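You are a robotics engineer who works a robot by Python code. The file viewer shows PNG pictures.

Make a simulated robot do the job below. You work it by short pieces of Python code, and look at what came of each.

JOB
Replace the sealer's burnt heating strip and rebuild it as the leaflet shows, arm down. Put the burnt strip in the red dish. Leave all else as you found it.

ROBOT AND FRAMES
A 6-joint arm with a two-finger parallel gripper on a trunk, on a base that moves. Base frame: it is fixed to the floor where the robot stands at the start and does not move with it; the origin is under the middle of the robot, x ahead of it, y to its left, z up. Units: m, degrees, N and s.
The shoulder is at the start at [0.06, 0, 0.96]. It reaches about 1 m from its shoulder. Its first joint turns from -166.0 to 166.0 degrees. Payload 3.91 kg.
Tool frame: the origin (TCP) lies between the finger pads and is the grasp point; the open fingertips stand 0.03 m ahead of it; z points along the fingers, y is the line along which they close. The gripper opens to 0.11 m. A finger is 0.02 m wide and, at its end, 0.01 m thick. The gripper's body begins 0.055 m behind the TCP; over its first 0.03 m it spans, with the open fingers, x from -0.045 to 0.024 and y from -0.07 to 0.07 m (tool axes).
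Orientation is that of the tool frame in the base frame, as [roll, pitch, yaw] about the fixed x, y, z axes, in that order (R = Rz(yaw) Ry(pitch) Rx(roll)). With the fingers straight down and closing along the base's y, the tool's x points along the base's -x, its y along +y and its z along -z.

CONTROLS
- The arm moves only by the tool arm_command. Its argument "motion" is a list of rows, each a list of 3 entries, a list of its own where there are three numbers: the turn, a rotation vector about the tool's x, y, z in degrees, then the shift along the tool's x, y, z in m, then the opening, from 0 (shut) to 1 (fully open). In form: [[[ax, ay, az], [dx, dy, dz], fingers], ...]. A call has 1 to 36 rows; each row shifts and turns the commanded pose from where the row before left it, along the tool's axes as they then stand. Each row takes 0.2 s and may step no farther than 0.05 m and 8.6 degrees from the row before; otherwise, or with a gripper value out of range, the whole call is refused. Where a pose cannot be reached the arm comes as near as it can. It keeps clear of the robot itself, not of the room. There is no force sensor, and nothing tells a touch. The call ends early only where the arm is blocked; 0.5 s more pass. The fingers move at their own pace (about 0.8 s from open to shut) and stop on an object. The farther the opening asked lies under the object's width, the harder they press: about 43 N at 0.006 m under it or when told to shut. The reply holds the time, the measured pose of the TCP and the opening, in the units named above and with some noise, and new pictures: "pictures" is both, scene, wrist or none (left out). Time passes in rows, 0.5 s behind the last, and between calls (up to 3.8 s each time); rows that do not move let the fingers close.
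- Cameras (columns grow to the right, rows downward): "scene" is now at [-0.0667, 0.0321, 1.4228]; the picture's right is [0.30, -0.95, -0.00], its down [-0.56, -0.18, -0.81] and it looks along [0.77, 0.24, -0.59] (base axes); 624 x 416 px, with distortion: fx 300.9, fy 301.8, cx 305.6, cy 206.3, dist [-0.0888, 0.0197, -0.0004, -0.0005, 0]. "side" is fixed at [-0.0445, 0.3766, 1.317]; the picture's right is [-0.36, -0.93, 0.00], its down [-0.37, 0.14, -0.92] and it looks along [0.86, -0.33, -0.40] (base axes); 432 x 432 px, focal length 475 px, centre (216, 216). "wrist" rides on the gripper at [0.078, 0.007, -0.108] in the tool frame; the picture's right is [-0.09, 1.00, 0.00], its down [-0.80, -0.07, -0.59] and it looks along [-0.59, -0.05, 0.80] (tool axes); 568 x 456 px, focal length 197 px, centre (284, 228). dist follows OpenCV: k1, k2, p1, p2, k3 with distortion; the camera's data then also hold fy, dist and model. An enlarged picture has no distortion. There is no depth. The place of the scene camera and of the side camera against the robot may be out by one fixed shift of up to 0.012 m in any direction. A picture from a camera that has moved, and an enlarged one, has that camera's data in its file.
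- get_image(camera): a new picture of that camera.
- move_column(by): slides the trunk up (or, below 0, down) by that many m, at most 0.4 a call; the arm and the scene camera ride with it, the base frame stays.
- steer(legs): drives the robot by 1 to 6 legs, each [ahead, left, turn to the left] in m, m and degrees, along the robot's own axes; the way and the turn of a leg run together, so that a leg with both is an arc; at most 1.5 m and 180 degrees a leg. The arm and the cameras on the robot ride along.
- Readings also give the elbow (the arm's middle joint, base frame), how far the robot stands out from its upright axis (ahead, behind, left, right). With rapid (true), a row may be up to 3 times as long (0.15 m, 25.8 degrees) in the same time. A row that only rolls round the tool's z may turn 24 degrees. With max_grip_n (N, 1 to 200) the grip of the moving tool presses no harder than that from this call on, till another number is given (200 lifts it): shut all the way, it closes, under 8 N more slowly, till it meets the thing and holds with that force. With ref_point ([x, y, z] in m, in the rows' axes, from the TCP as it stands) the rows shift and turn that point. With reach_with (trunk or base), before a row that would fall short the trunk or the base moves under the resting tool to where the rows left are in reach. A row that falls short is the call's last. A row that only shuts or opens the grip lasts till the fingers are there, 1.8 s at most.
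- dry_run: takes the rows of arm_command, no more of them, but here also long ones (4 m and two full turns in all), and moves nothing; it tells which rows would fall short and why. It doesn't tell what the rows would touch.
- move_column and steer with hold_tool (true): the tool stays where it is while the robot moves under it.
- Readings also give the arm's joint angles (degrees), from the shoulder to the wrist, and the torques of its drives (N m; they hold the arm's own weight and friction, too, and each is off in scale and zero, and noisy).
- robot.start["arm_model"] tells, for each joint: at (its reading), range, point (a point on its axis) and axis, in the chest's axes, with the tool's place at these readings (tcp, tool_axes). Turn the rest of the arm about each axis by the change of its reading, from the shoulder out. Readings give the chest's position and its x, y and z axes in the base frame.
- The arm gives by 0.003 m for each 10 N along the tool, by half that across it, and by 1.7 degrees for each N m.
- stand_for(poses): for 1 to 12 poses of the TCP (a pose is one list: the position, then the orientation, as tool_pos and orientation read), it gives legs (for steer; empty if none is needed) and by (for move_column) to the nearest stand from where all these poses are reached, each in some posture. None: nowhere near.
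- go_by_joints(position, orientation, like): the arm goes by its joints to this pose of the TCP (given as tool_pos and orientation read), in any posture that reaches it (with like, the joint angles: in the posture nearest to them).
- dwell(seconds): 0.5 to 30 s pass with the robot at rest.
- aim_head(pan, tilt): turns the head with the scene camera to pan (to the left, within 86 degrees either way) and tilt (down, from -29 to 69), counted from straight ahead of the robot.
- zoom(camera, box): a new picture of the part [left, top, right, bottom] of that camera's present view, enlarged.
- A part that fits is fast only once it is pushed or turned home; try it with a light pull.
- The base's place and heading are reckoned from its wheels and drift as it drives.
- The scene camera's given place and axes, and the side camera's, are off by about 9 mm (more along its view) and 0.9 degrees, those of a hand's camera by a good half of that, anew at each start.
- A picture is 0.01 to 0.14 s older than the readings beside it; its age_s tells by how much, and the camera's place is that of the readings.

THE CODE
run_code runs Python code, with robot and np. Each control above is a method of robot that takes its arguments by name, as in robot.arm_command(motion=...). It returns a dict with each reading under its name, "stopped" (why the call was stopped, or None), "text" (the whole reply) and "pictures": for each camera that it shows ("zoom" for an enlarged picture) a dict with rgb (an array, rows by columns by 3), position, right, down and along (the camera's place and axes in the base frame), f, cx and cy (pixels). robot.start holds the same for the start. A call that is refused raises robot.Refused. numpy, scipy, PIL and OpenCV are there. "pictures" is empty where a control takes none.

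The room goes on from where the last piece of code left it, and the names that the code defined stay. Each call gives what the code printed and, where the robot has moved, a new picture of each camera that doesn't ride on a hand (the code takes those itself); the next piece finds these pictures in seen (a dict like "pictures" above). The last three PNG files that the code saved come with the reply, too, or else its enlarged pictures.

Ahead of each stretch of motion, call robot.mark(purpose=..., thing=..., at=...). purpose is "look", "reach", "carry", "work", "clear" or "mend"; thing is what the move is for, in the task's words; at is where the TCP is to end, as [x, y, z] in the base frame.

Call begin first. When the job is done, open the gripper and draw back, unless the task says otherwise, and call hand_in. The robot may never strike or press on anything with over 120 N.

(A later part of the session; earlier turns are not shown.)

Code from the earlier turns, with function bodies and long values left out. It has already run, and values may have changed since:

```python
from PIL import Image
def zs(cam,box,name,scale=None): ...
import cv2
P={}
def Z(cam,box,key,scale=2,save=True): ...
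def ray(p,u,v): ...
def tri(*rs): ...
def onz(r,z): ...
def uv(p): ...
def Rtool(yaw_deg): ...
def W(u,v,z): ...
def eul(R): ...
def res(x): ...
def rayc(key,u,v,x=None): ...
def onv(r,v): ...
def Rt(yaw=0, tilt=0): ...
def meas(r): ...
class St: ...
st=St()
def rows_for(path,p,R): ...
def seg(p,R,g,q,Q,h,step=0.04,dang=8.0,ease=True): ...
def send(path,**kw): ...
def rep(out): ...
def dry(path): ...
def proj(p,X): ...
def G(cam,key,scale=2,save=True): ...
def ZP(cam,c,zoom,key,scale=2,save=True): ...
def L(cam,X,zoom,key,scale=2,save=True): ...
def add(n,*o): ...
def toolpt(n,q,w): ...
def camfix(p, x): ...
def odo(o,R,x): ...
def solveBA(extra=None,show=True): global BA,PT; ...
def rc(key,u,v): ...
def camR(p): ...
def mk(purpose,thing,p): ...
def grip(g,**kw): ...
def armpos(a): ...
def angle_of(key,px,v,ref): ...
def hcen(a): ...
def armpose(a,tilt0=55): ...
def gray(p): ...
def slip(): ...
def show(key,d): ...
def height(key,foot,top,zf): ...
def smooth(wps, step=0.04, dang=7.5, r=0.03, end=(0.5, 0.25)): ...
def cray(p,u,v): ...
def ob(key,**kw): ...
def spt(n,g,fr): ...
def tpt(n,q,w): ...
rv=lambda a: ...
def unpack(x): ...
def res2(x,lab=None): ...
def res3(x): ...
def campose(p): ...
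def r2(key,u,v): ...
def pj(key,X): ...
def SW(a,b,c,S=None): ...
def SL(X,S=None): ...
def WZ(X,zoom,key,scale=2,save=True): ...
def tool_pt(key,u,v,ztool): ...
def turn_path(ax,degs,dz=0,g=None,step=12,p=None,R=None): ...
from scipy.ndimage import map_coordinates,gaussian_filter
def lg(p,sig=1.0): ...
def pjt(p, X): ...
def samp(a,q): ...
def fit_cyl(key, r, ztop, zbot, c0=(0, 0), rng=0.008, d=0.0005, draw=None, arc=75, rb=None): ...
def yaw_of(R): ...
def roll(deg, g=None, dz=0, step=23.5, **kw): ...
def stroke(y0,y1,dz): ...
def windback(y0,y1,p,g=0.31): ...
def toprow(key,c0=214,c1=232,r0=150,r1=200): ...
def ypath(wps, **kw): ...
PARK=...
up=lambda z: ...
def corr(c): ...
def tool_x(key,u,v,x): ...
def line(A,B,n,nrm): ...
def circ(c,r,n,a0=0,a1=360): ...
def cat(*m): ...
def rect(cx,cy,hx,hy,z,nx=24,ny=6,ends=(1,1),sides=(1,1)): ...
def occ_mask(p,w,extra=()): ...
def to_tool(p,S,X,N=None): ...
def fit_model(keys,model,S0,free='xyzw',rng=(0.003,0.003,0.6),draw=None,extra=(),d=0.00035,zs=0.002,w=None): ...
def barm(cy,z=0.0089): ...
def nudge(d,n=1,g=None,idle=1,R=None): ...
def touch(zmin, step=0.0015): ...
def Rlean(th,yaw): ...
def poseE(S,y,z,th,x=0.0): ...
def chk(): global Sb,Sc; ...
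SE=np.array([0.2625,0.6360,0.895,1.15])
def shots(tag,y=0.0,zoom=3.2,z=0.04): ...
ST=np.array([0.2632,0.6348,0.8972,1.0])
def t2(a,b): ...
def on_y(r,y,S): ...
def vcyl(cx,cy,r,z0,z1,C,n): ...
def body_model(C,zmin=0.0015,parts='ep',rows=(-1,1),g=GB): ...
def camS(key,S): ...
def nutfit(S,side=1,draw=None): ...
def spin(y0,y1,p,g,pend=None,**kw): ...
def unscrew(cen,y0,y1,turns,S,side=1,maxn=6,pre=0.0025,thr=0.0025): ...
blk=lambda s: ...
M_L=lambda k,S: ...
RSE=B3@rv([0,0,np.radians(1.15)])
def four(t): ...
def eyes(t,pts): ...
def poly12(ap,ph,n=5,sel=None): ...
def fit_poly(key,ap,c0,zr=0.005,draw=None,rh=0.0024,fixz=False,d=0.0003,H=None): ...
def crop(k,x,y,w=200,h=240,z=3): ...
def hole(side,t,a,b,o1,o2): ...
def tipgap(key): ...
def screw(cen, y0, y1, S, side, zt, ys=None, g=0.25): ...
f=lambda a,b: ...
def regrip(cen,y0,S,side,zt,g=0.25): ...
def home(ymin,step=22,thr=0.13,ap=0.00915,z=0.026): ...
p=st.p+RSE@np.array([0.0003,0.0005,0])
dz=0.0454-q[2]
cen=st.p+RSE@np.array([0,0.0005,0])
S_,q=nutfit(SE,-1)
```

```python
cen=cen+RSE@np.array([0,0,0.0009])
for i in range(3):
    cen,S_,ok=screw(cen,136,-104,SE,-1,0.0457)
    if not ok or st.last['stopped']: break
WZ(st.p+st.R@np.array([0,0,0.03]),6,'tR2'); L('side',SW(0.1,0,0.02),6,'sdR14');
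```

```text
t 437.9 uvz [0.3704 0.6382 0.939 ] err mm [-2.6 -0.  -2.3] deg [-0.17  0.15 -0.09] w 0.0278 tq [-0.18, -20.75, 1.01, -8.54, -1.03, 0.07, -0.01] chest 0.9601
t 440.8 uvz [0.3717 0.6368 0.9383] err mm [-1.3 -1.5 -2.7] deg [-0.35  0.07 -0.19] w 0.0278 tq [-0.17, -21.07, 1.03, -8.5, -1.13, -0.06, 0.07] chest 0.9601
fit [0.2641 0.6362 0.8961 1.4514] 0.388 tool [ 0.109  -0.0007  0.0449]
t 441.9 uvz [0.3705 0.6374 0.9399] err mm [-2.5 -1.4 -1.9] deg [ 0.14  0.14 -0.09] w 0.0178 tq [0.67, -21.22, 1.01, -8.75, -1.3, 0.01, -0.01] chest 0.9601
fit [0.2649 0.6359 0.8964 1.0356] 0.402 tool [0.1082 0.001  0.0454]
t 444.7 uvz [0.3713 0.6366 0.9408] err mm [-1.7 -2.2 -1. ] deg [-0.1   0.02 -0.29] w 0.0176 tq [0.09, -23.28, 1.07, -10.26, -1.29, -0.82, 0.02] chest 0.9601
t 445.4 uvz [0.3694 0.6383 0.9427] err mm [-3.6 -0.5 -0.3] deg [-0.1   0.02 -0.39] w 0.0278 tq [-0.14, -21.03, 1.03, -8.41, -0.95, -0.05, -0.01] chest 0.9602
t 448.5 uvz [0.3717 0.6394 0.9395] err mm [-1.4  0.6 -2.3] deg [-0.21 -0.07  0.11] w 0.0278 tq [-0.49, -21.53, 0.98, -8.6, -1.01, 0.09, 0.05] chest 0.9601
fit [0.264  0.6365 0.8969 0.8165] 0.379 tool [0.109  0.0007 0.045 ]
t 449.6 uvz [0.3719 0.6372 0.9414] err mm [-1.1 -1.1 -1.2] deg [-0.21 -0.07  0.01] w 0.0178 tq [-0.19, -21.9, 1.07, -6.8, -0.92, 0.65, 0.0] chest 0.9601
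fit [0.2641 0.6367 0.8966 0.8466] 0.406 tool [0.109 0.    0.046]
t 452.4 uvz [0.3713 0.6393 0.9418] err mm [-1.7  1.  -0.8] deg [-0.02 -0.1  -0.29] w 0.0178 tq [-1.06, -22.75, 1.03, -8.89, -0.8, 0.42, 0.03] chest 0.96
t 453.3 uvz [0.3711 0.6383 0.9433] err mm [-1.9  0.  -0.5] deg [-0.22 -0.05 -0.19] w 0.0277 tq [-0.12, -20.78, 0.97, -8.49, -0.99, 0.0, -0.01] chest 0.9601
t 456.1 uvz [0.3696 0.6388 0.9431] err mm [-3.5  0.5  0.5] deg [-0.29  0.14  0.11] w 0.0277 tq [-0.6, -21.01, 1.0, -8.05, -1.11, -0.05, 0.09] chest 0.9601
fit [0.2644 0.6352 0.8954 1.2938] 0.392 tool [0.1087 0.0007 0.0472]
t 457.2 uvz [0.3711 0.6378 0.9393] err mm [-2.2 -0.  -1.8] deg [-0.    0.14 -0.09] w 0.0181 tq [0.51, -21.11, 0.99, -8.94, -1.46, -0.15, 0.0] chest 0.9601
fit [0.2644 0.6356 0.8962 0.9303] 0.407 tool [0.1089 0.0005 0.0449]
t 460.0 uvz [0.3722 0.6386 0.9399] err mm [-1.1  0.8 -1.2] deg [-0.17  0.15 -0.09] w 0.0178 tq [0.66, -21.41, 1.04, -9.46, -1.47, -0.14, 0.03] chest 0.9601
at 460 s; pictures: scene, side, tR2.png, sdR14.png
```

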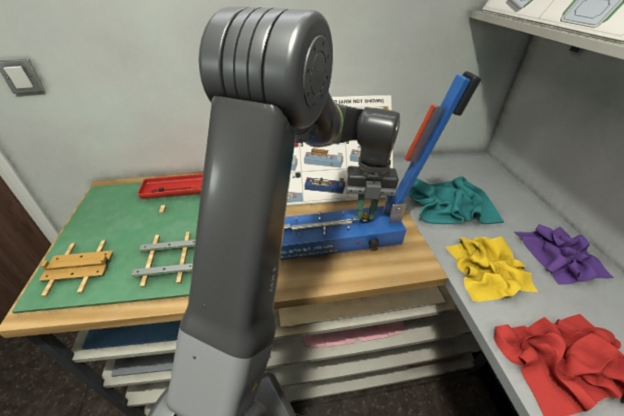

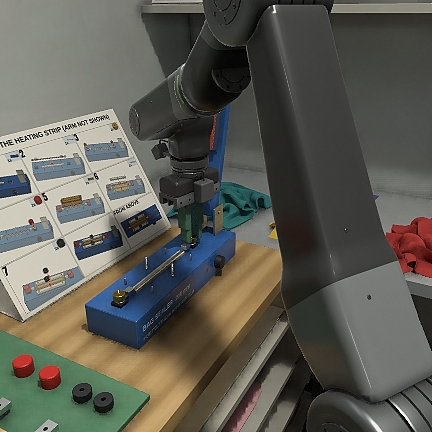

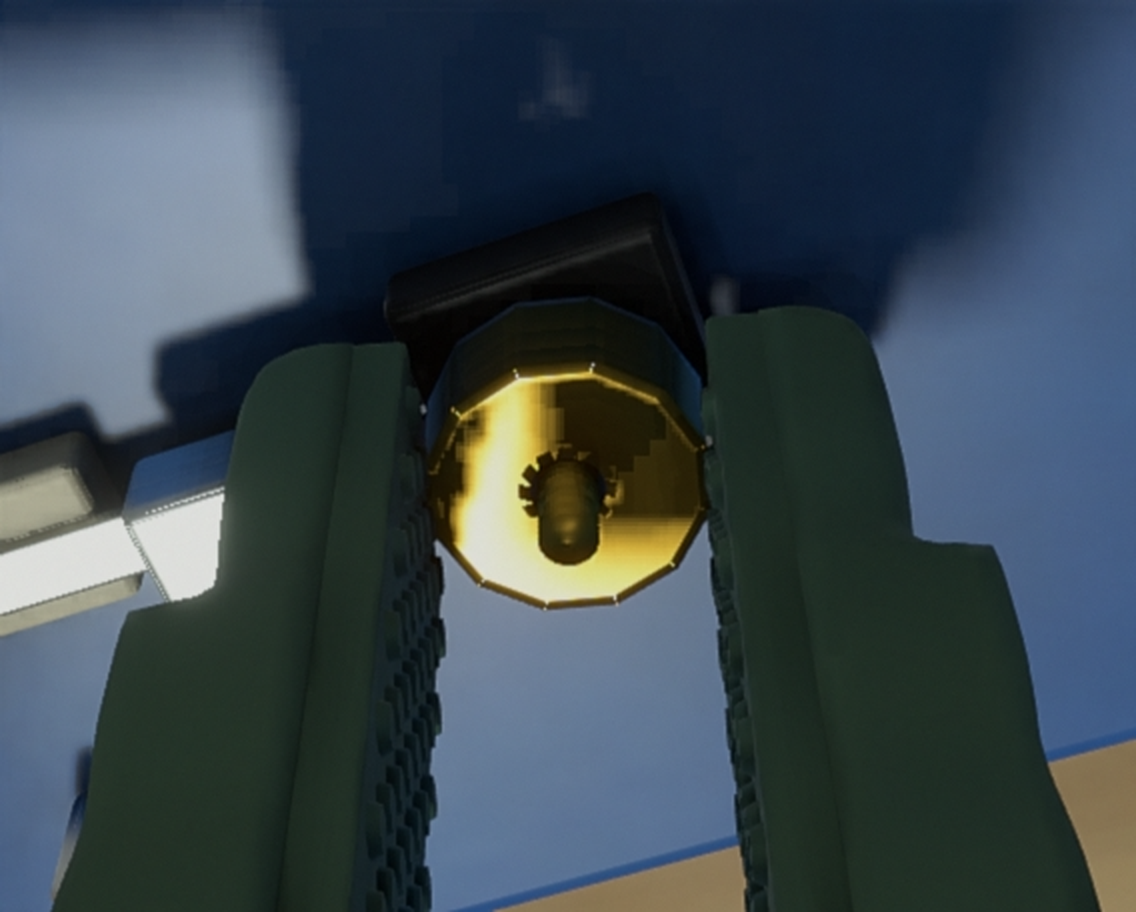

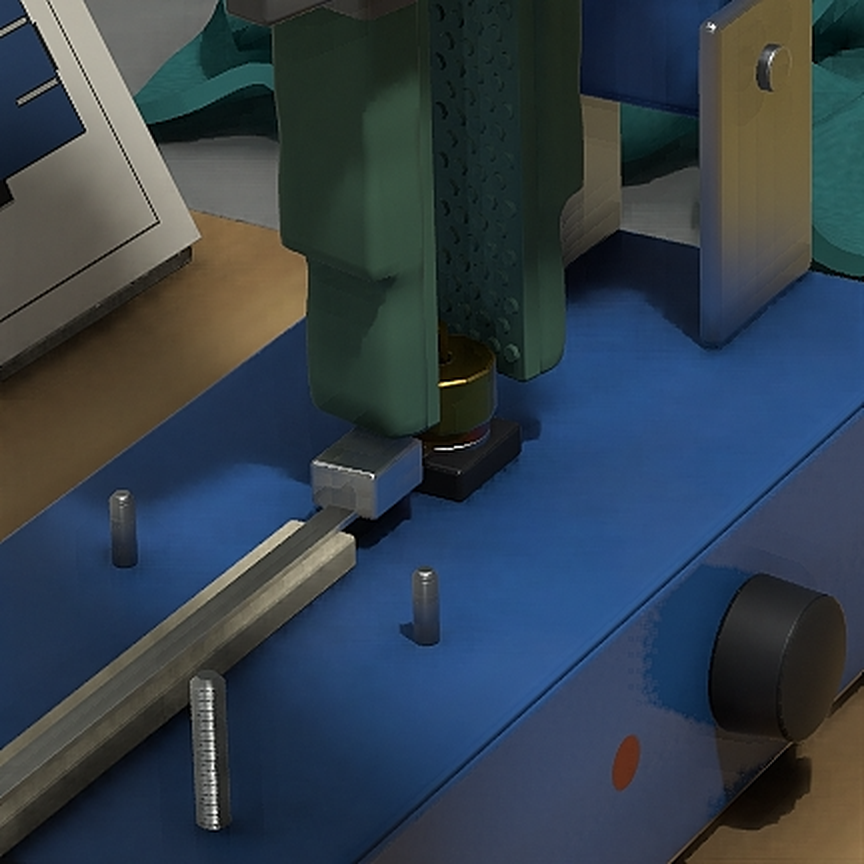

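```python
cen,S_,ok=regrip(cen,136,SE,-1,0.045); print(ok)
if ok:
    spin(136,26,cen,0); st.yaw=26
    print(home(-104))
WZ(st.p+st.R@np.array([0,0,0.03]),6,'tR4');
```

```text
t 460.7 uvz [0.3719 0.6367 0.9417] err mm [-1.4 -1.1 -0.6] deg [-0.17  0.15 -0.09] w 0.0277 tq [-0.69, -21.46, 1.03, -8.22, -1.04, 0.04, 0.06] chest 0.9601
t 463.8 uvz [0.3704 0.6387 0.9406] err mm [-2.8  0.9 -0.5] deg [-0.35  0.06 -0.09] w 0.0277 tq [-0.13, -20.87, 1.01, -8.43, -0.98, 0.08, 0.02] chest 0.9601
fit [0.2648 0.6355 0.8956 1.0803] 0.4 tool [0.1085 0.0003 0.0455]
t 464.8 uvz [0.3708 0.6373 0.9394] err mm [-2.9 -0.3 -1.2] deg [0.07 0.07 0.11] w 0.0177 tq [-0.59, -21.49, 1.0, -7.6, -0.83, 0.37, 0.04] chest 0.9601
fit [0.2645 0.6359 0.8958 0.9117] 0.404 tool [ 0.1092 -0.0001  0.0448]
True
t 466.5 uvz [0.3714 0.6373 0.9398] err mm [-2.3 -0.4 -0.8] deg [-0.27 -0.13 -0.29] w 0.0177 tq [0.68, -21.65, 1.02, -8.87, -1.52, -0.17, 0.11] chest 0.9601
t 467.2 uvz [0.3719 0.6374 0.9398] err mm [-1.8 -0.2 -0.8] deg [-0.11  0.19  0.11] w 0.0179 tq [1.44, -21.84, 1.03, -7.73, -1.51, 0.31, 0.09] chest 0.9601
== turned 22 J7 0.09 phase -2.2 w 0.0179
t 468.0 uvz [0.372  0.6375 0.939 ] err mm [-1.7 -0.2 -1.6] deg [ 0.06 -0.13 -0.39] w 0.0179 tq [-0.16, -22.81, 0.98, -7.58, -1.41, 0.63, 0.1] chest 0.96
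== turned 44 J7 0.1 phase 13.5 w 0.0179
True
at 468 s; pictures: scene, side, tR4.png
```

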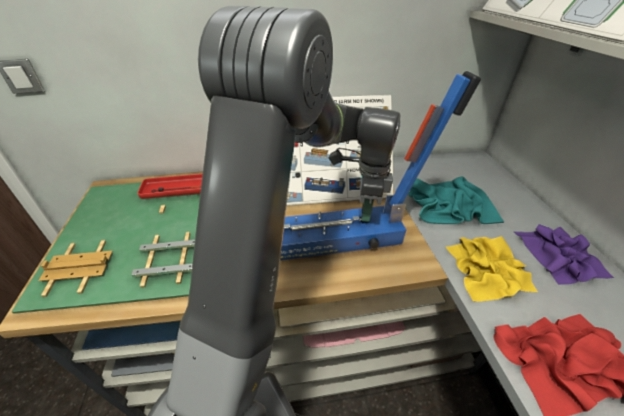

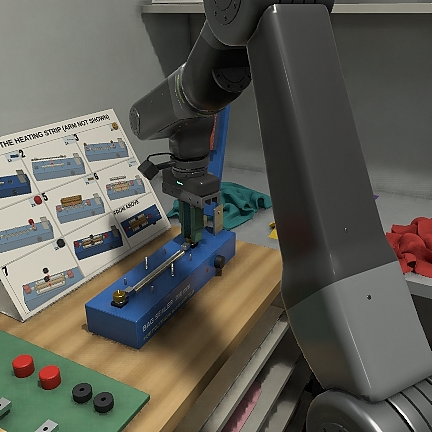

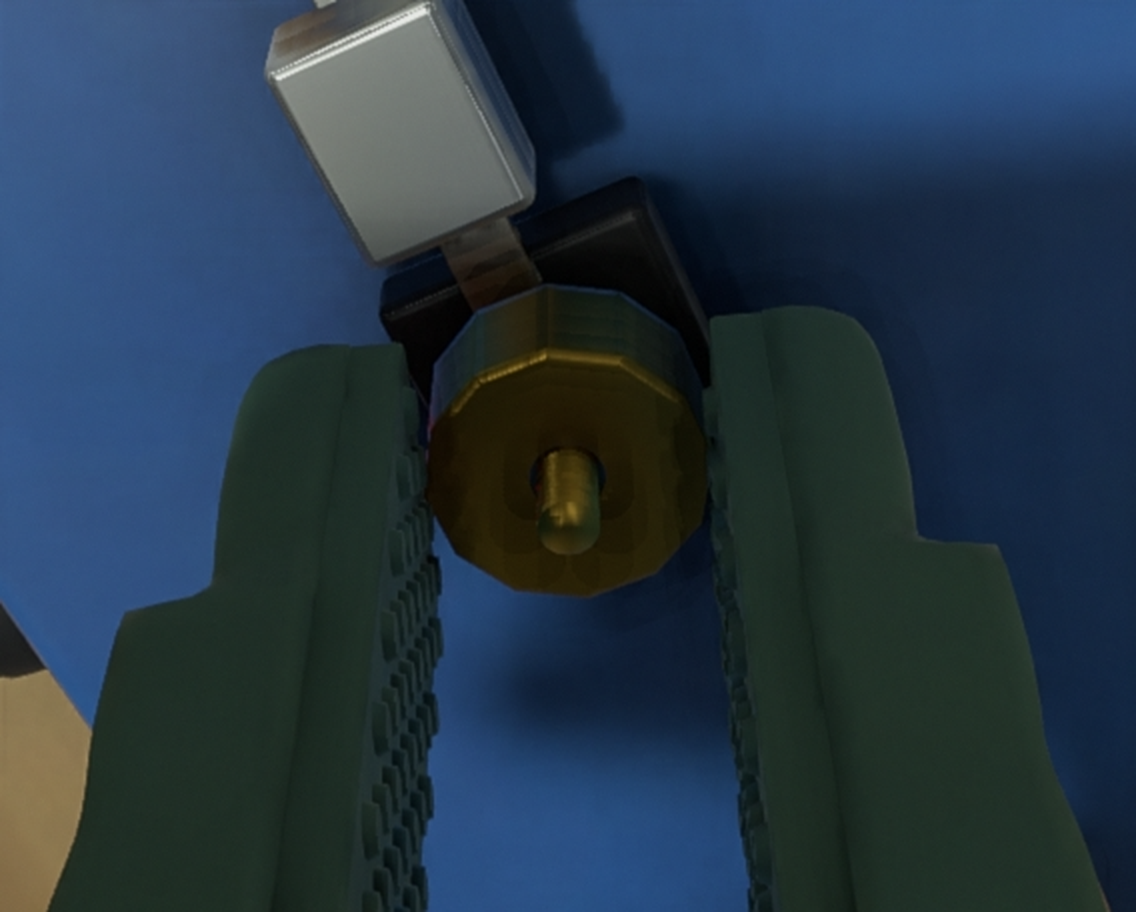

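```python
mk('clear','right brass nut',st.p+up(0.03))
send([(st.p+up(0.0005),st.R.copy(),0.27)])
pg=PARK['cL']+up(0.882)
mk('reach','left red cap',pg)
path=ypath([(st.p+up(0.032),st.yaw+2,0.3),(PARK['cL']+up(0.968)+W(0.03,0,0),0,0.36),(PARK['cL']+up(0.93),0,0.36),(PARK['cL']+up(0.907),0,0.36)],r=[0.012,0.025,0.008])
path+=[path[-1]]
print(len(path)); send(path)
WZ(st.p+st.R@np.array([0,0,0.04]),5,'gC1')
L('side',SW(0.1,0,0.02),6,'sdR16');
for k in ('cLg','cRg','pk_cL','pk_cR'): print(k,P[k]['f'],[ (z,)+tuple(np.round(np.r_[fit_cyl(k,0.0132,z,z+0.0205,rng=0.004)[0],fit_cyl(k,0.0132,z,z+0.0205,rng=0.004)[1]],4).tolist()) for z in (0.012,0.014,0.016)])
print([ (z,)+tuple(np.round(np.r_[fit_cyl('gC1',0.0132,z,z+0.0205)[0],fit_cyl('gC1',0.0132,z,z+0.0205)[1]],4).tolist()) for z in (0.033,0.035,0.037,0.039,0.041)])
```

```text
t 468.7 uvz [0.3715 0.6347 0.942 ] err mm [-2.2 -2.9  0.9] deg [0.13 0.06 0.01] w 0.0301 tq [-0.29, -20.6, 1.07, -8.54, -1.0, 0.08, 0.0] chest 0.9601
15
t 472.0 uvz [0.0114 0.6437 0.9049] err mm [-3.6  1.7 -2.1] deg [-0.2  -0.2  -0.19] w 0.0401 tq [-0.02, -16.47, 1.05, -6.68, -0.83, 0.01, -0.01] chest 0.9601
cLg 982.8 [(0.012, 0.0017, 0.0007, 0.4217), (0.014, -0.0003, 0.0, 0.5064), (0.016, -0.0015, -0.0001, 0.5833)]
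cRg 982.8 [(0.012, 0.0032, 0.0007, 0.428), (0.014, 0.0012, 0.0, 0.49), (0.016, 0.0002, -0.0002, 0.5357)]
pk_cL 982.8 [(0.012, 0.0025, 0.0006, 0.3231), (0.014, 0.0007, 0.0005, 0.3398), (0.016, -0.0014, -0.0002, 0.4032)]
pk_cR 982.8 [(0.012, 0.0024, 0.0007, 0.3354), (0.014, 0.0003, 0.0001, 0.3919), (0.016, -0.001, -0.0001, 0.4167)]
[(0.033, 0.0056, -0.0002, 0.3261), (0.035, 0.0043, -0.0001, 0.3247), (0.037, 0.0027, -0.0003, 0.3364), (0.039, 0.0011, -0.0006, 0.3832), (0.041, 0.0001, -0.0007, 0.4208)]
at 472 s; pictures: scene, side, gC1.png, sdR16.png
```

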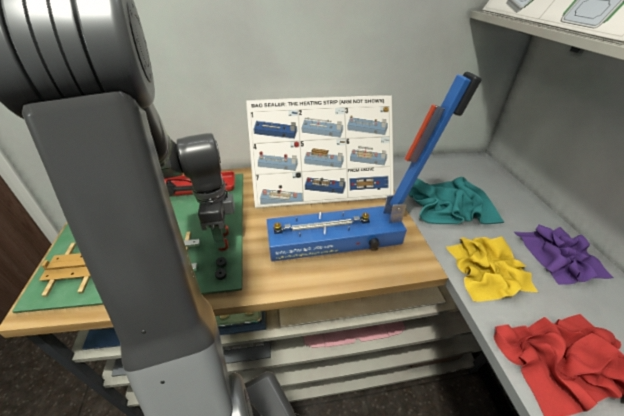

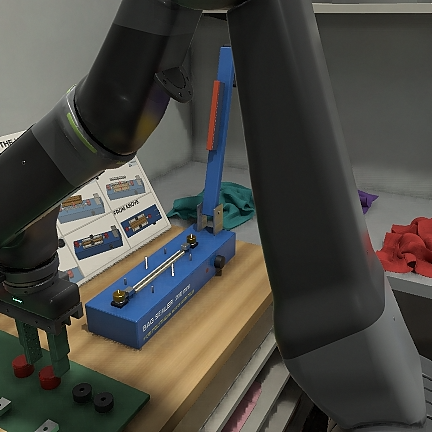

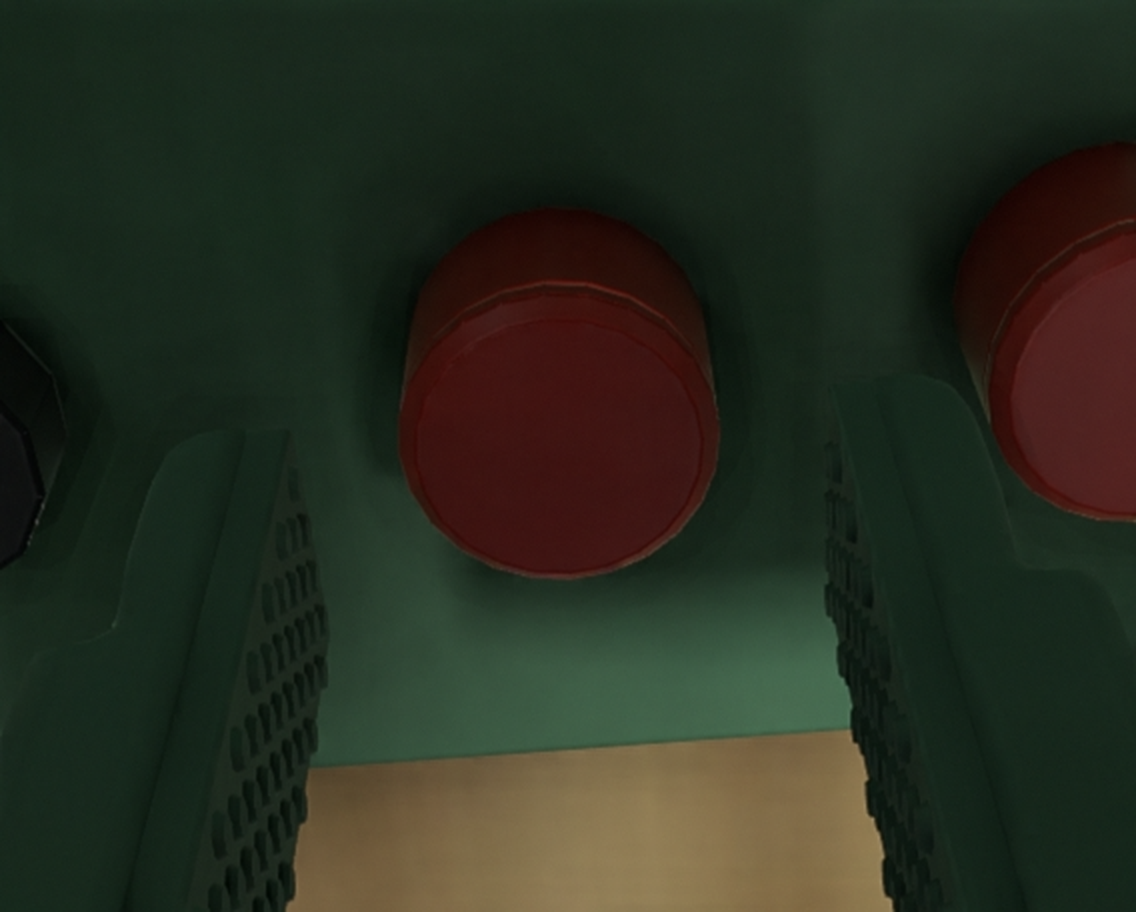

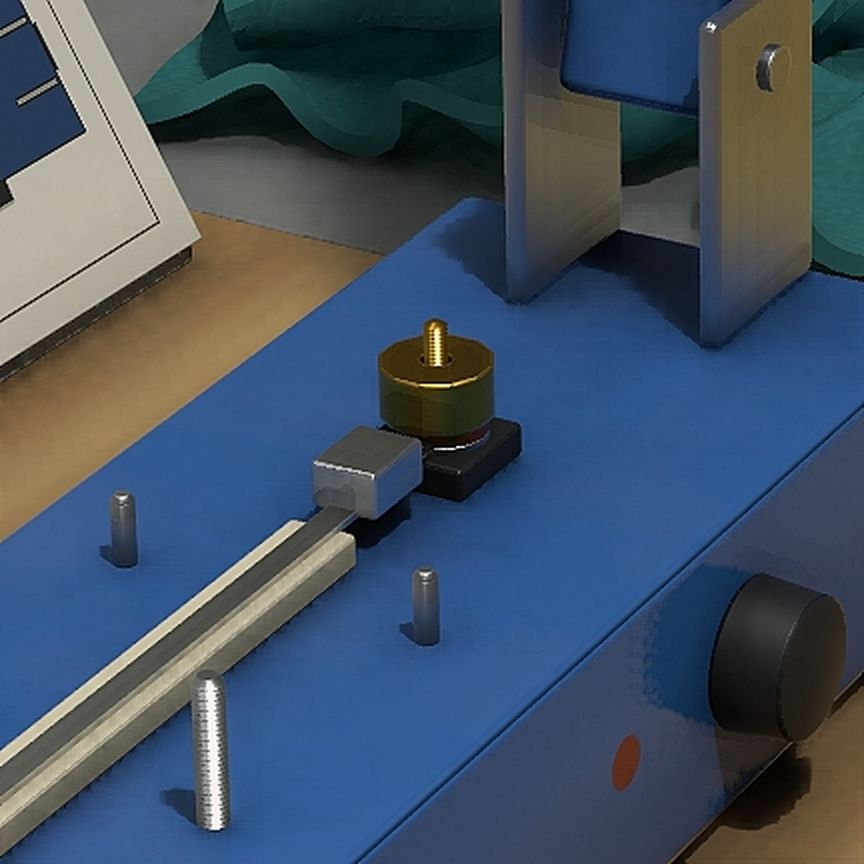

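```python
def redfit(key,z0):
    # silhouette of the red cap: left/right/far extremes
    p=P[key]; a=gaussian_filter(p['rgb'].astype(float),(0.8,0.8,0)); r=(a[...,0]-a[...,1])/(a[...,0]+a[...,1]+6)
    from scipy.ndimage import label
    m=r>0.08; lab,n=label(m); c=pjt(p,np.array([0,0,z0])).astype(int); m=lab==lab[c[1],c[0]]
    from scipy.ndimage import binary_fill_holes; m=binary_fill_holes(m)
    cs=cv2.findContours(m.astype(np.uint8),cv2.RETR_EXTERNAL,cv2.CHAIN_APPROX_NONE)[0][0][:,0]
    return cs,m
def cap_model(v,r=0.01335,h=0.0185,sh=0.0015):
    th=np.radians(np.arange(0,360,3)); n=np.c_[np.cos(th),np.sin(th),0*th]
    return np.r_[n*r+[0,0,sh],n*r+[0,0,sh+h],n*(r-0.0015)]+v
def capfit(key,z0,r=0.01335,h=0.019,fixz=False):
    cs,m=redfit(key,z0); p=P[key]; dirs=np.radians(np.arange(0,360,10)); D=np.c_[np.cos(dirs),np.sin(dirs)]
    sup=(cs@D.T).max(0)+0.5
    from scipy.optimize import least_squares
    f=lambda v:(pjt(p,cap_model(np.r_[v[:2],z0] if fixz else v,r,h))@D.T).max(0)-sup
    o=least_squares(f,np.array([0,0,z0]),x_scale=1e-3,loss='soft_l1'); return o.x,round(float(np.std(o.fun)),2)
for k,z in (('gC1',0.037),('pk_cL',0.014),('pk_cR',0.014),('cLg',0.014),('cRg',0.014)):
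    print(k,uv(P[k]['cmd'][0]),uv(P[k]['tool'][0]),capfit(k,z),capfit(k,z,h=0.018))
Image.fromarray(np.hstack([P[k]['rgb'] for k in ('pk_cL','cLg','gC1')])).save('c.png')
```

```text
gC1 [0.015 0.642 0.907] [0.0114 0.6437 0.9049] (array([ 0.0008, -0.0007,  0.0387]), 0.57) (array([ 0.0015, -0.0006,  0.0376]), 0.37)
pk_cL [0.015 0.642 0.882] [0.0116 0.6429 0.8812] (array([-0.0011, -0.0002,  0.0147]), 0.5) (array([-0.0003, -0.0001,  0.0137]), 0.51)
pk_cR [0.015  0.692  0.8808] [0.0111 0.6923 0.8793] (array([0.0004, 0.    , 0.013 ]), 0.51) (array([0.0012, 0.0001, 0.0121]), 0.44)
cLg [0.1529 0.6338 0.938 ] [0.1506 0.6344 0.9384] (array([ 0.0001, -0.0001,  0.0125]), 1.45) (array([ 0.0011, -0.0001,  0.0114]), 1.45)
cRg [0.3742 0.6372 0.938 ] [0.3726 0.6374 0.9368] (array([ 0.0007, -0.0003,  0.0139]), 2.68) (array([ 0.0017, -0.0003,  0.0127]), 2.45)
at 472 s; pictures: c.png
```

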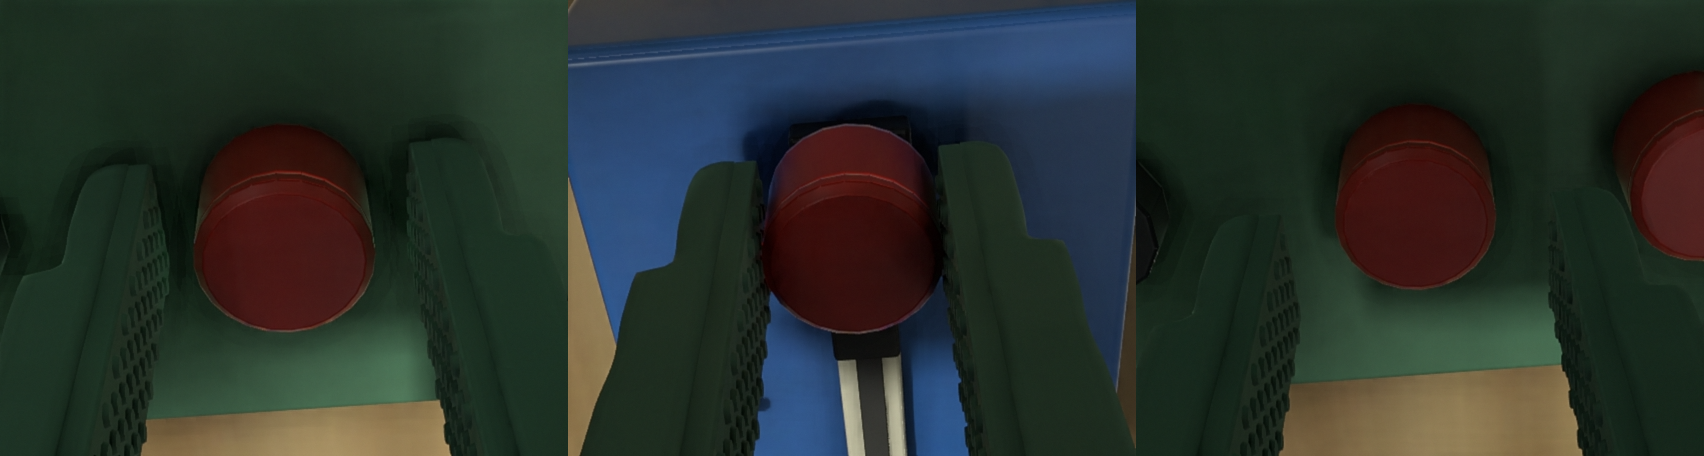

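```python
pg=st.p+st.R@np.array([0.0013,-0.0006,0.0235])
send([(pg+up(0.014),Rt(0),0.35),(pg+up(0.005),Rt(0),0.35),(pg,Rt(0),0.35),(pg,Rt(0),0.35),(pg,Rt(0),0)],max_grip_n=28); st.yaw=0
WZ(st.p+st.R@np.array([0,0,0.025]),5,'gC2'); print(capfit('gC2',0.014))
```

```text
t 474.2 uvz [0.0108 0.644  0.8824] err mm [-2.9  2.6 -1.1] deg [-0.3  -0.1  -0.09] w 0.0262 tq [-0.08, -17.0, 0.99, -6.5, -0.85, 0.05, 0.01] chest 0.9601
(array([-0.0027, -0.0001,  0.0157]), 1.17)
at 474 s; pictures: scene, side, gC2.png
```

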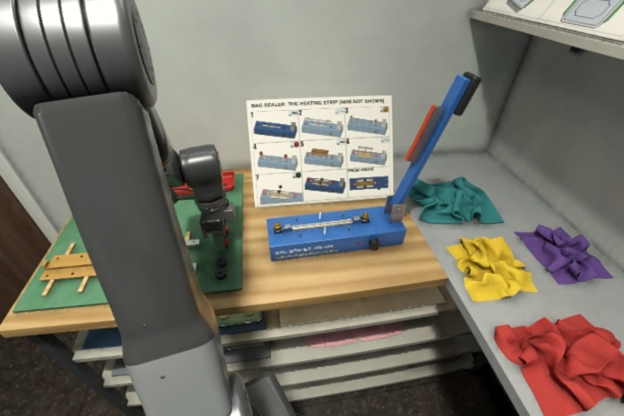

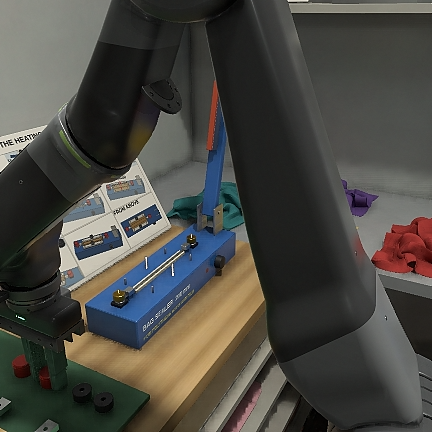

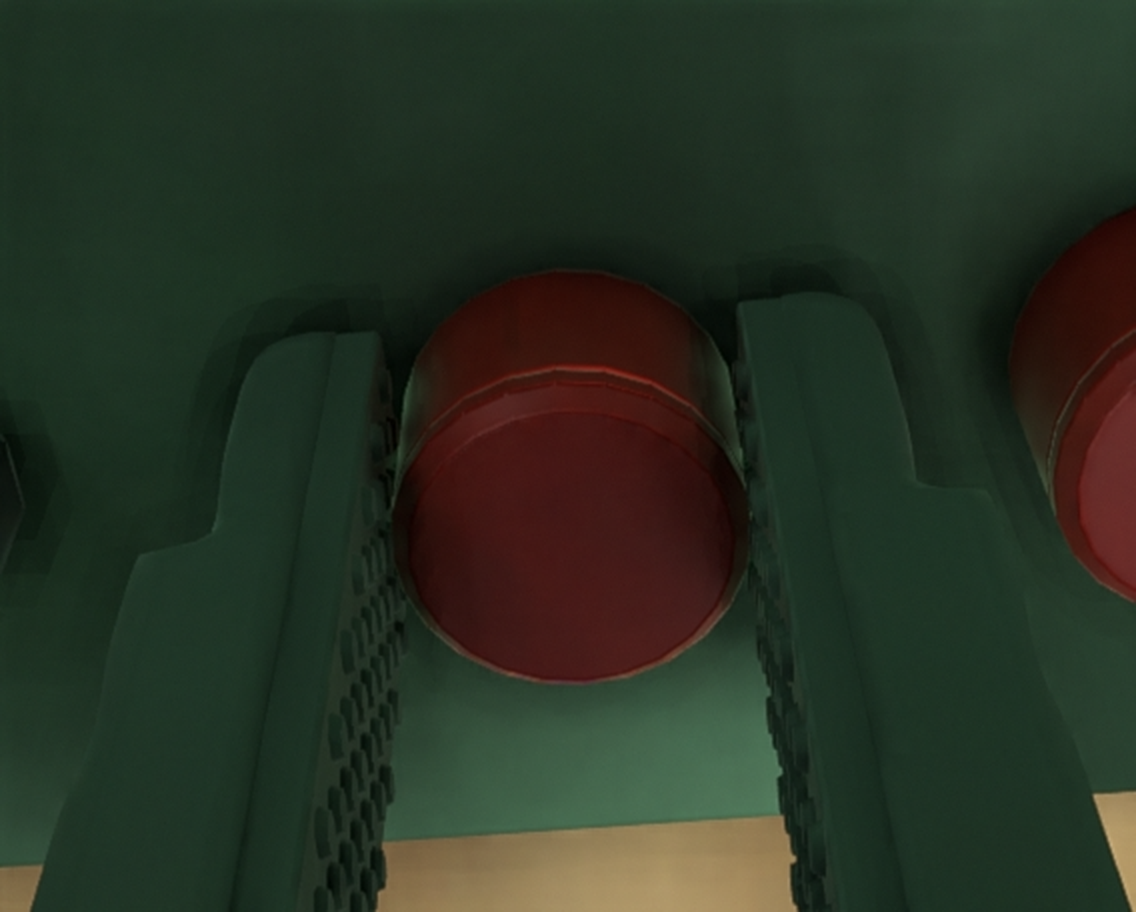

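```python
pc=W(0.1527,0.6333,0.9385)
mk('carry','left red cap',pc)
path=ypath([(st.p+up(0.075),0,0),(W(0.14,0.634,0.976),1.2,0),(pc+up(0.028),1.2,0),(pc+up(0.015),1.2,0)],r=[0.03,0.012,0.004])
path+=[path[-1]]
print(len(path)); send(path)
ks=shots('cH',0.0,3.0,0.045)
L('side',SW(-0.1,0,0.02),6,'sdL17');L('scene',SW(-0.1,0,0.02),6,'scL17');WZ(st.p+st.R@np.array([0,0,0.035]),5,'cH3');
```

```text
10
t 476.3 uvz [0.1499 0.6357 0.9512] err mm [-2.8  2.4 -2.3] deg [-0.2  -0.1  -0.19] w 0.0262 tq [-0.16, -15.93, 1.07, -7.67, -0.96, -0.07, -0.01] chest 0.9601
at 476 s; pictures: scene, side, sdL17.png, scL17.png, cH3.png
```

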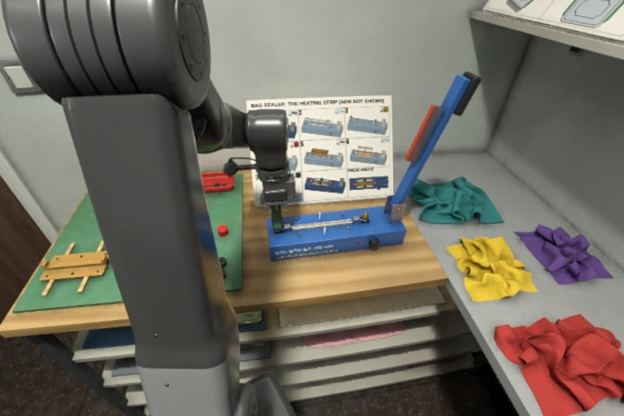

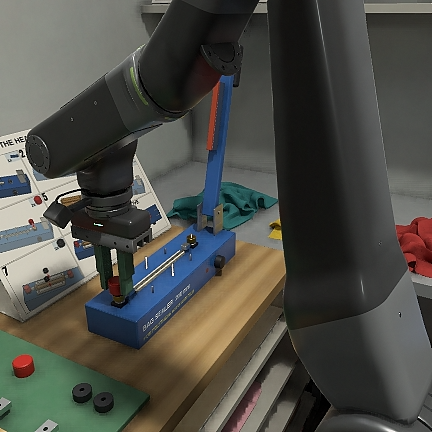

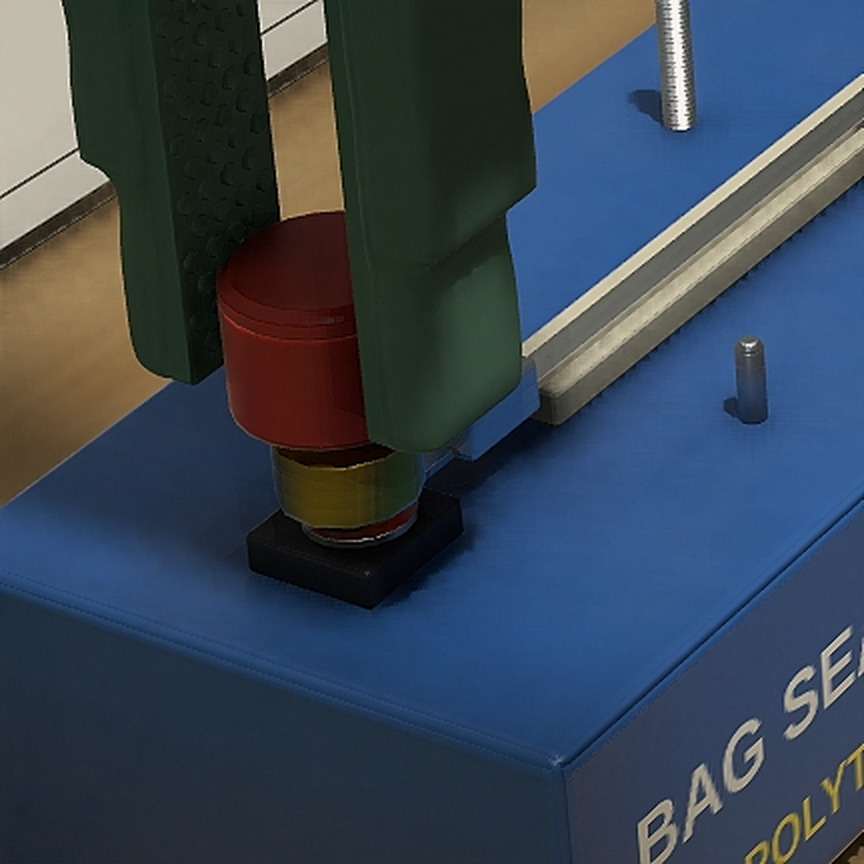

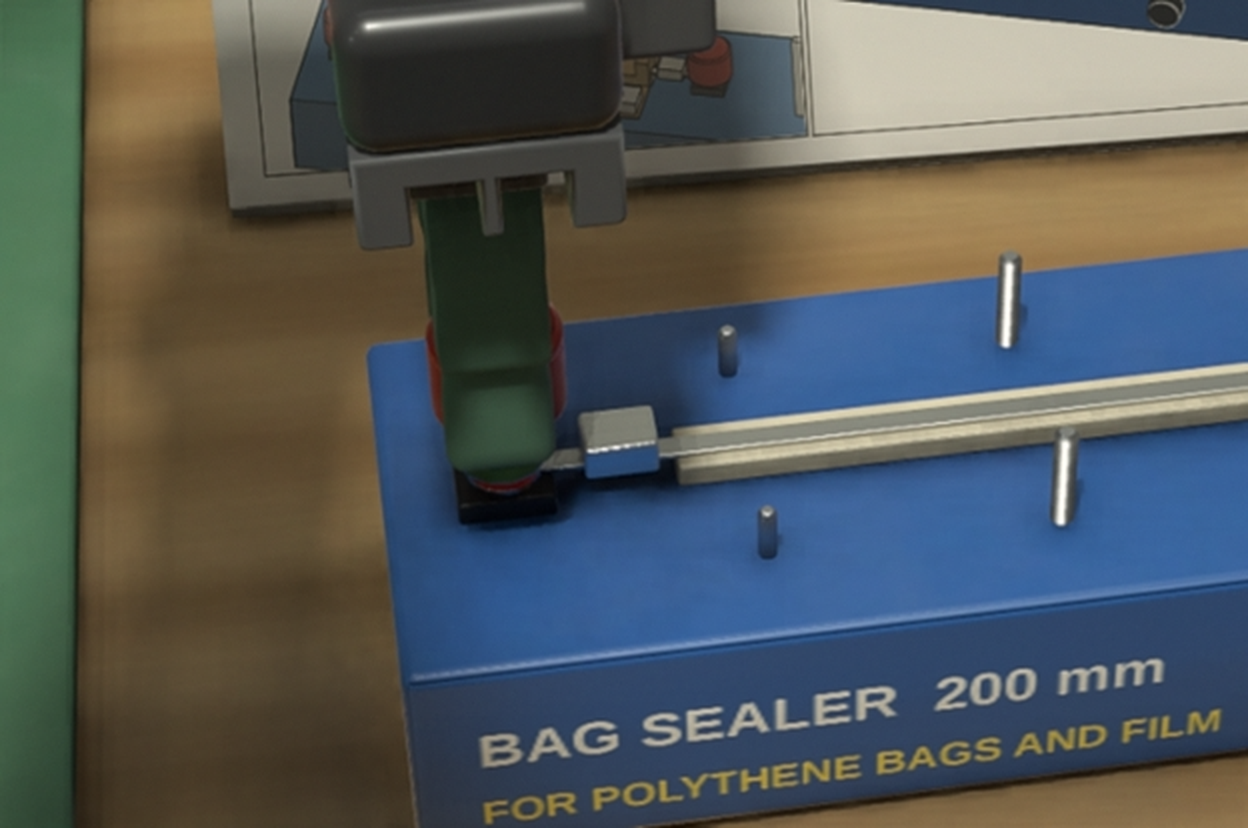

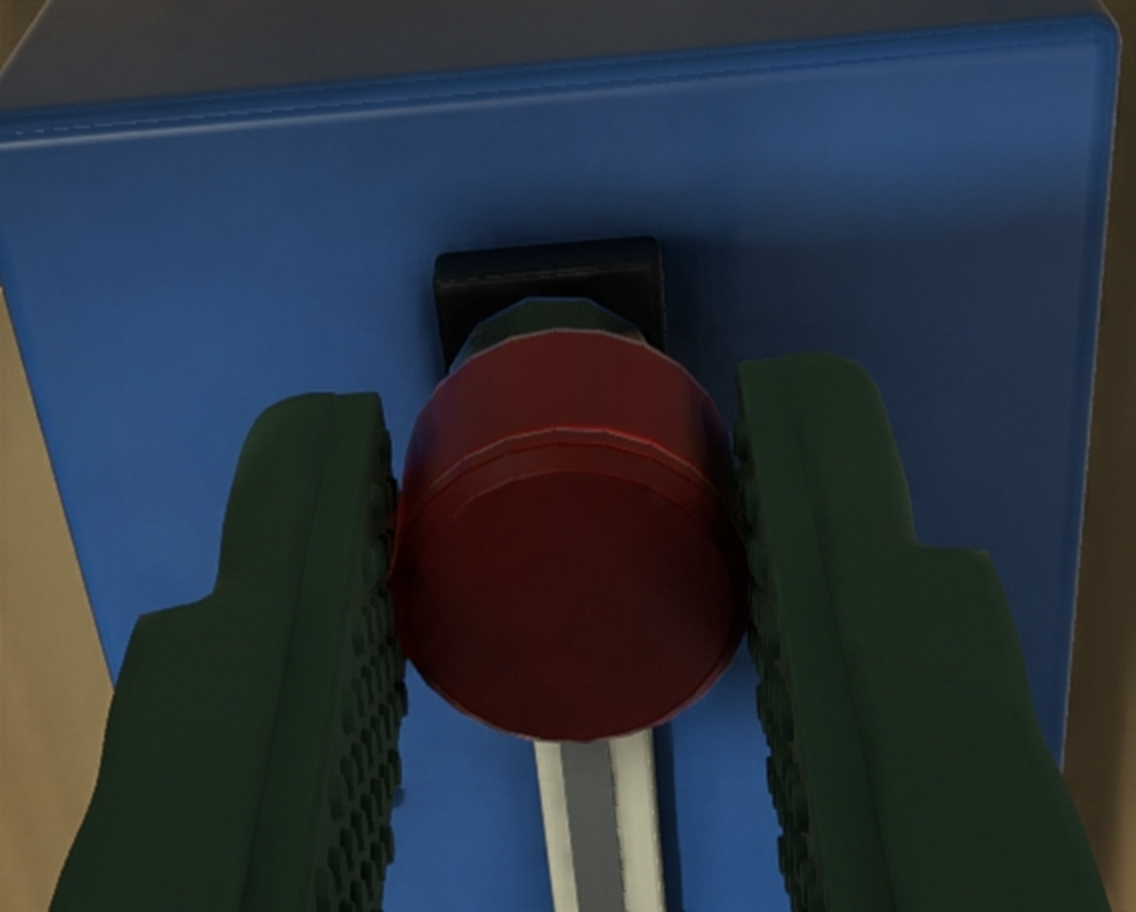

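```python
print(tool_pt('cH3',548,268,0.052))
p=st.p+RSE@np.array([-0.0001,-0.0011,0])
send([(p+up(z),st.R,0) for z in (-0.0005,-0.002,-0.004,-0.007,-0.010,-0.012,-0.012)])
L('side',SW(-0.1,0,0.02),6,'sdL18');WZ(st.p+st.R@np.array([0,0,0.035]),5,'cH4');
print([k for k in P if P[k].get('cam')=='side'])
```

```text
[ 0.0088 -0.0009  0.052 ]
t 477.9 uvz [0.1497 0.6328 0.9411] err mm [-2.9  0.6 -0.4] deg [-0.1  -0.1  -0.19] w 0.0262 tq [-0.66, -15.35, 1.03, -7.3, -1.0, -0.07, 0.06] chest 0.9601
['sd0', 'sd1', 'sd2', 'sd3', 'sd4', 'dB1', 'dD1', 'dE1', 'dF1', 'dF2', 'dk0', 'dk1', 'dk2', 'dk3', 'dk4', 'dk5', 'dG1', 'dH1', 'dN1', 'dN2', 'sR1', 'sR2', 'sR3', 'sR4', 'sR5', 'sR6', 'sdS', 'sdL0', 'sdR0', 'sdR1', 'sdR2', 'sdR3', 'sdL3', 'sdR4', 'sdL4', 'sdR5', 'sdL5', 'sdR6', 'sdL6', 'sdR7', 'sdL7', 'sdL8', 'sdL9', 'sdL10', 'sdL11', 'sdL12', 'sdR12', 'sdL13', 'sdL14', 'sdL15', 'sdL16', 'sdR8', 'sdR9', 'sdR13', 'sdR14', 'sdR16', 'sdL17', 'sdL18']
at 478 s; pictures: scene, side, sdL18.png, cH4.png
```

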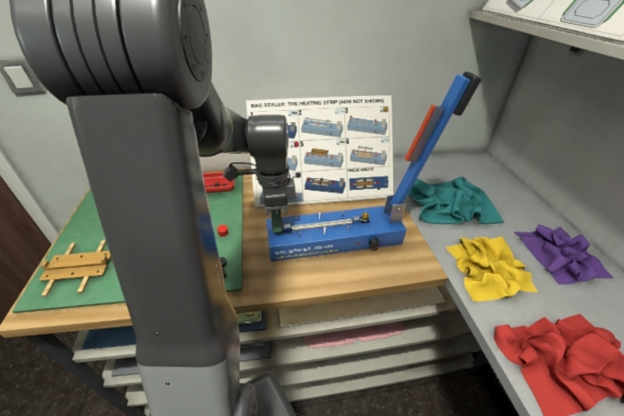

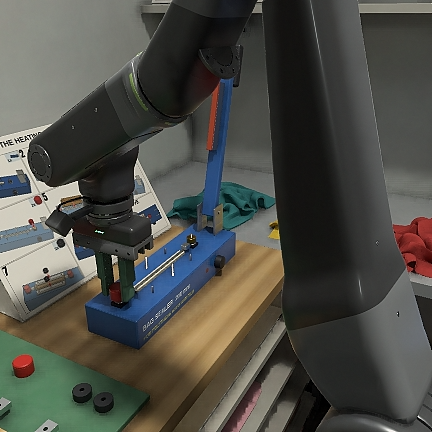

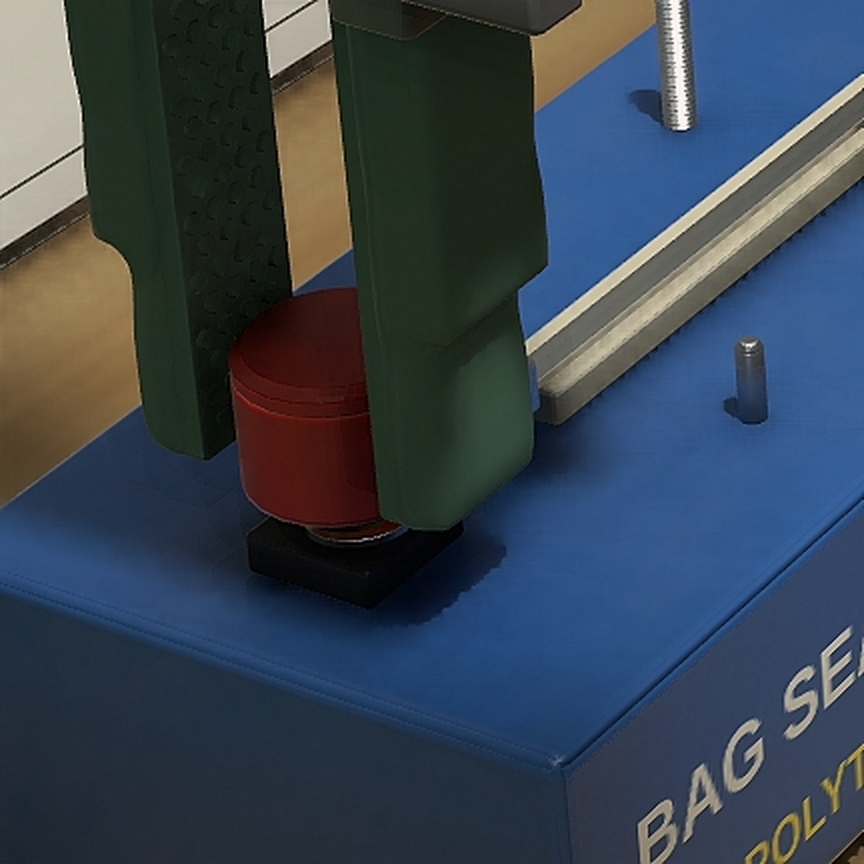

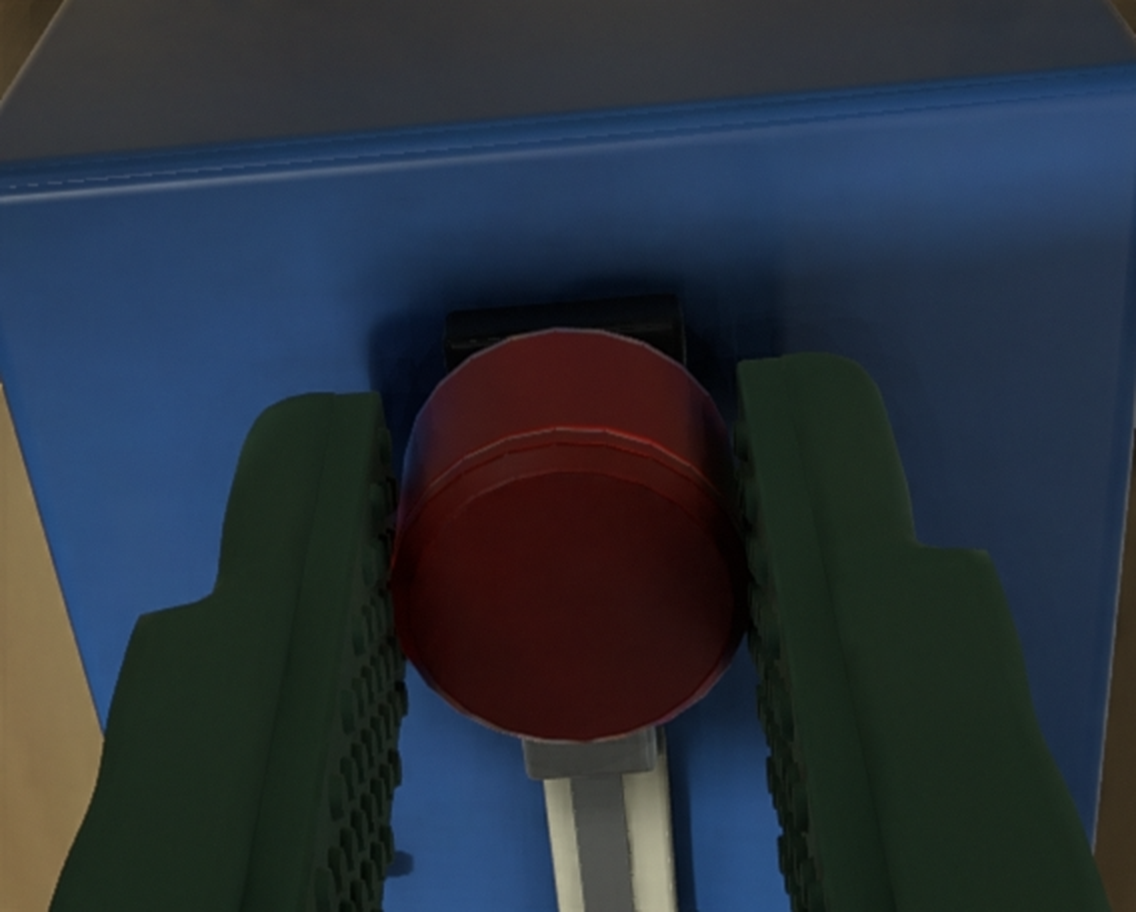

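```python
def same(k,X,half=0.022,n=520):
    # crop round a point, same scale for any zoom
    p=P[k]; o,R=campose(p); c=(X-o)@R; s=p['f']*half/c[2]; q=(pj(k,X)[0]+.5)/p['s']-.5
    M=np.array([[2*s/n,0,q[0]-s],[0,2*s/n,q[1]-s]])
    return cv2.warpAffine(p['rgb'],M,(n,n),flags=cv2.INTER_CUBIC|cv2.WARP_INVERSE_MAP)
def cmp(keys,X,name='c.png',half=0.022,n=520):
    ims=[(np.clip((same(k,X,half,n)/255.),0,1)**0.75*255).astype(np.uint8) for k in keys]
    im=np.hstack(ims)
    for y in range(0,n,40): im[y,::6]=(255,255,0)
    Image.fromarray(im).save(name)
mk('work','left red cap',st.p+up(-0.003))
p=st.p.copy()
send([(p+up(z),st.R,0) for z in (-0.002,-0.004,-0.006,-0.007,-0.007)])
L('side',SW(-0.1,0,0.02),6,'sdL19',save=False);WZ(st.p+st.R@np.array([0,0,0.035]),5,'cH5');
cmp(['dG1','sdL18','sdL19'],SW(-0.109,0,0.017,ST))
```

```text
t 479.0 uvz [0.1508 0.634  0.9393] err mm [-1.8  1.8  4.8] deg [ 0.2  -0.1  -0.19] w 0.0262 tq [0.05, -11.19, 1.06, -2.92, -0.39, 0.47, 0.04] chest 0.9603
at 479 s; pictures: scene, side, cH5.png, c.png
```

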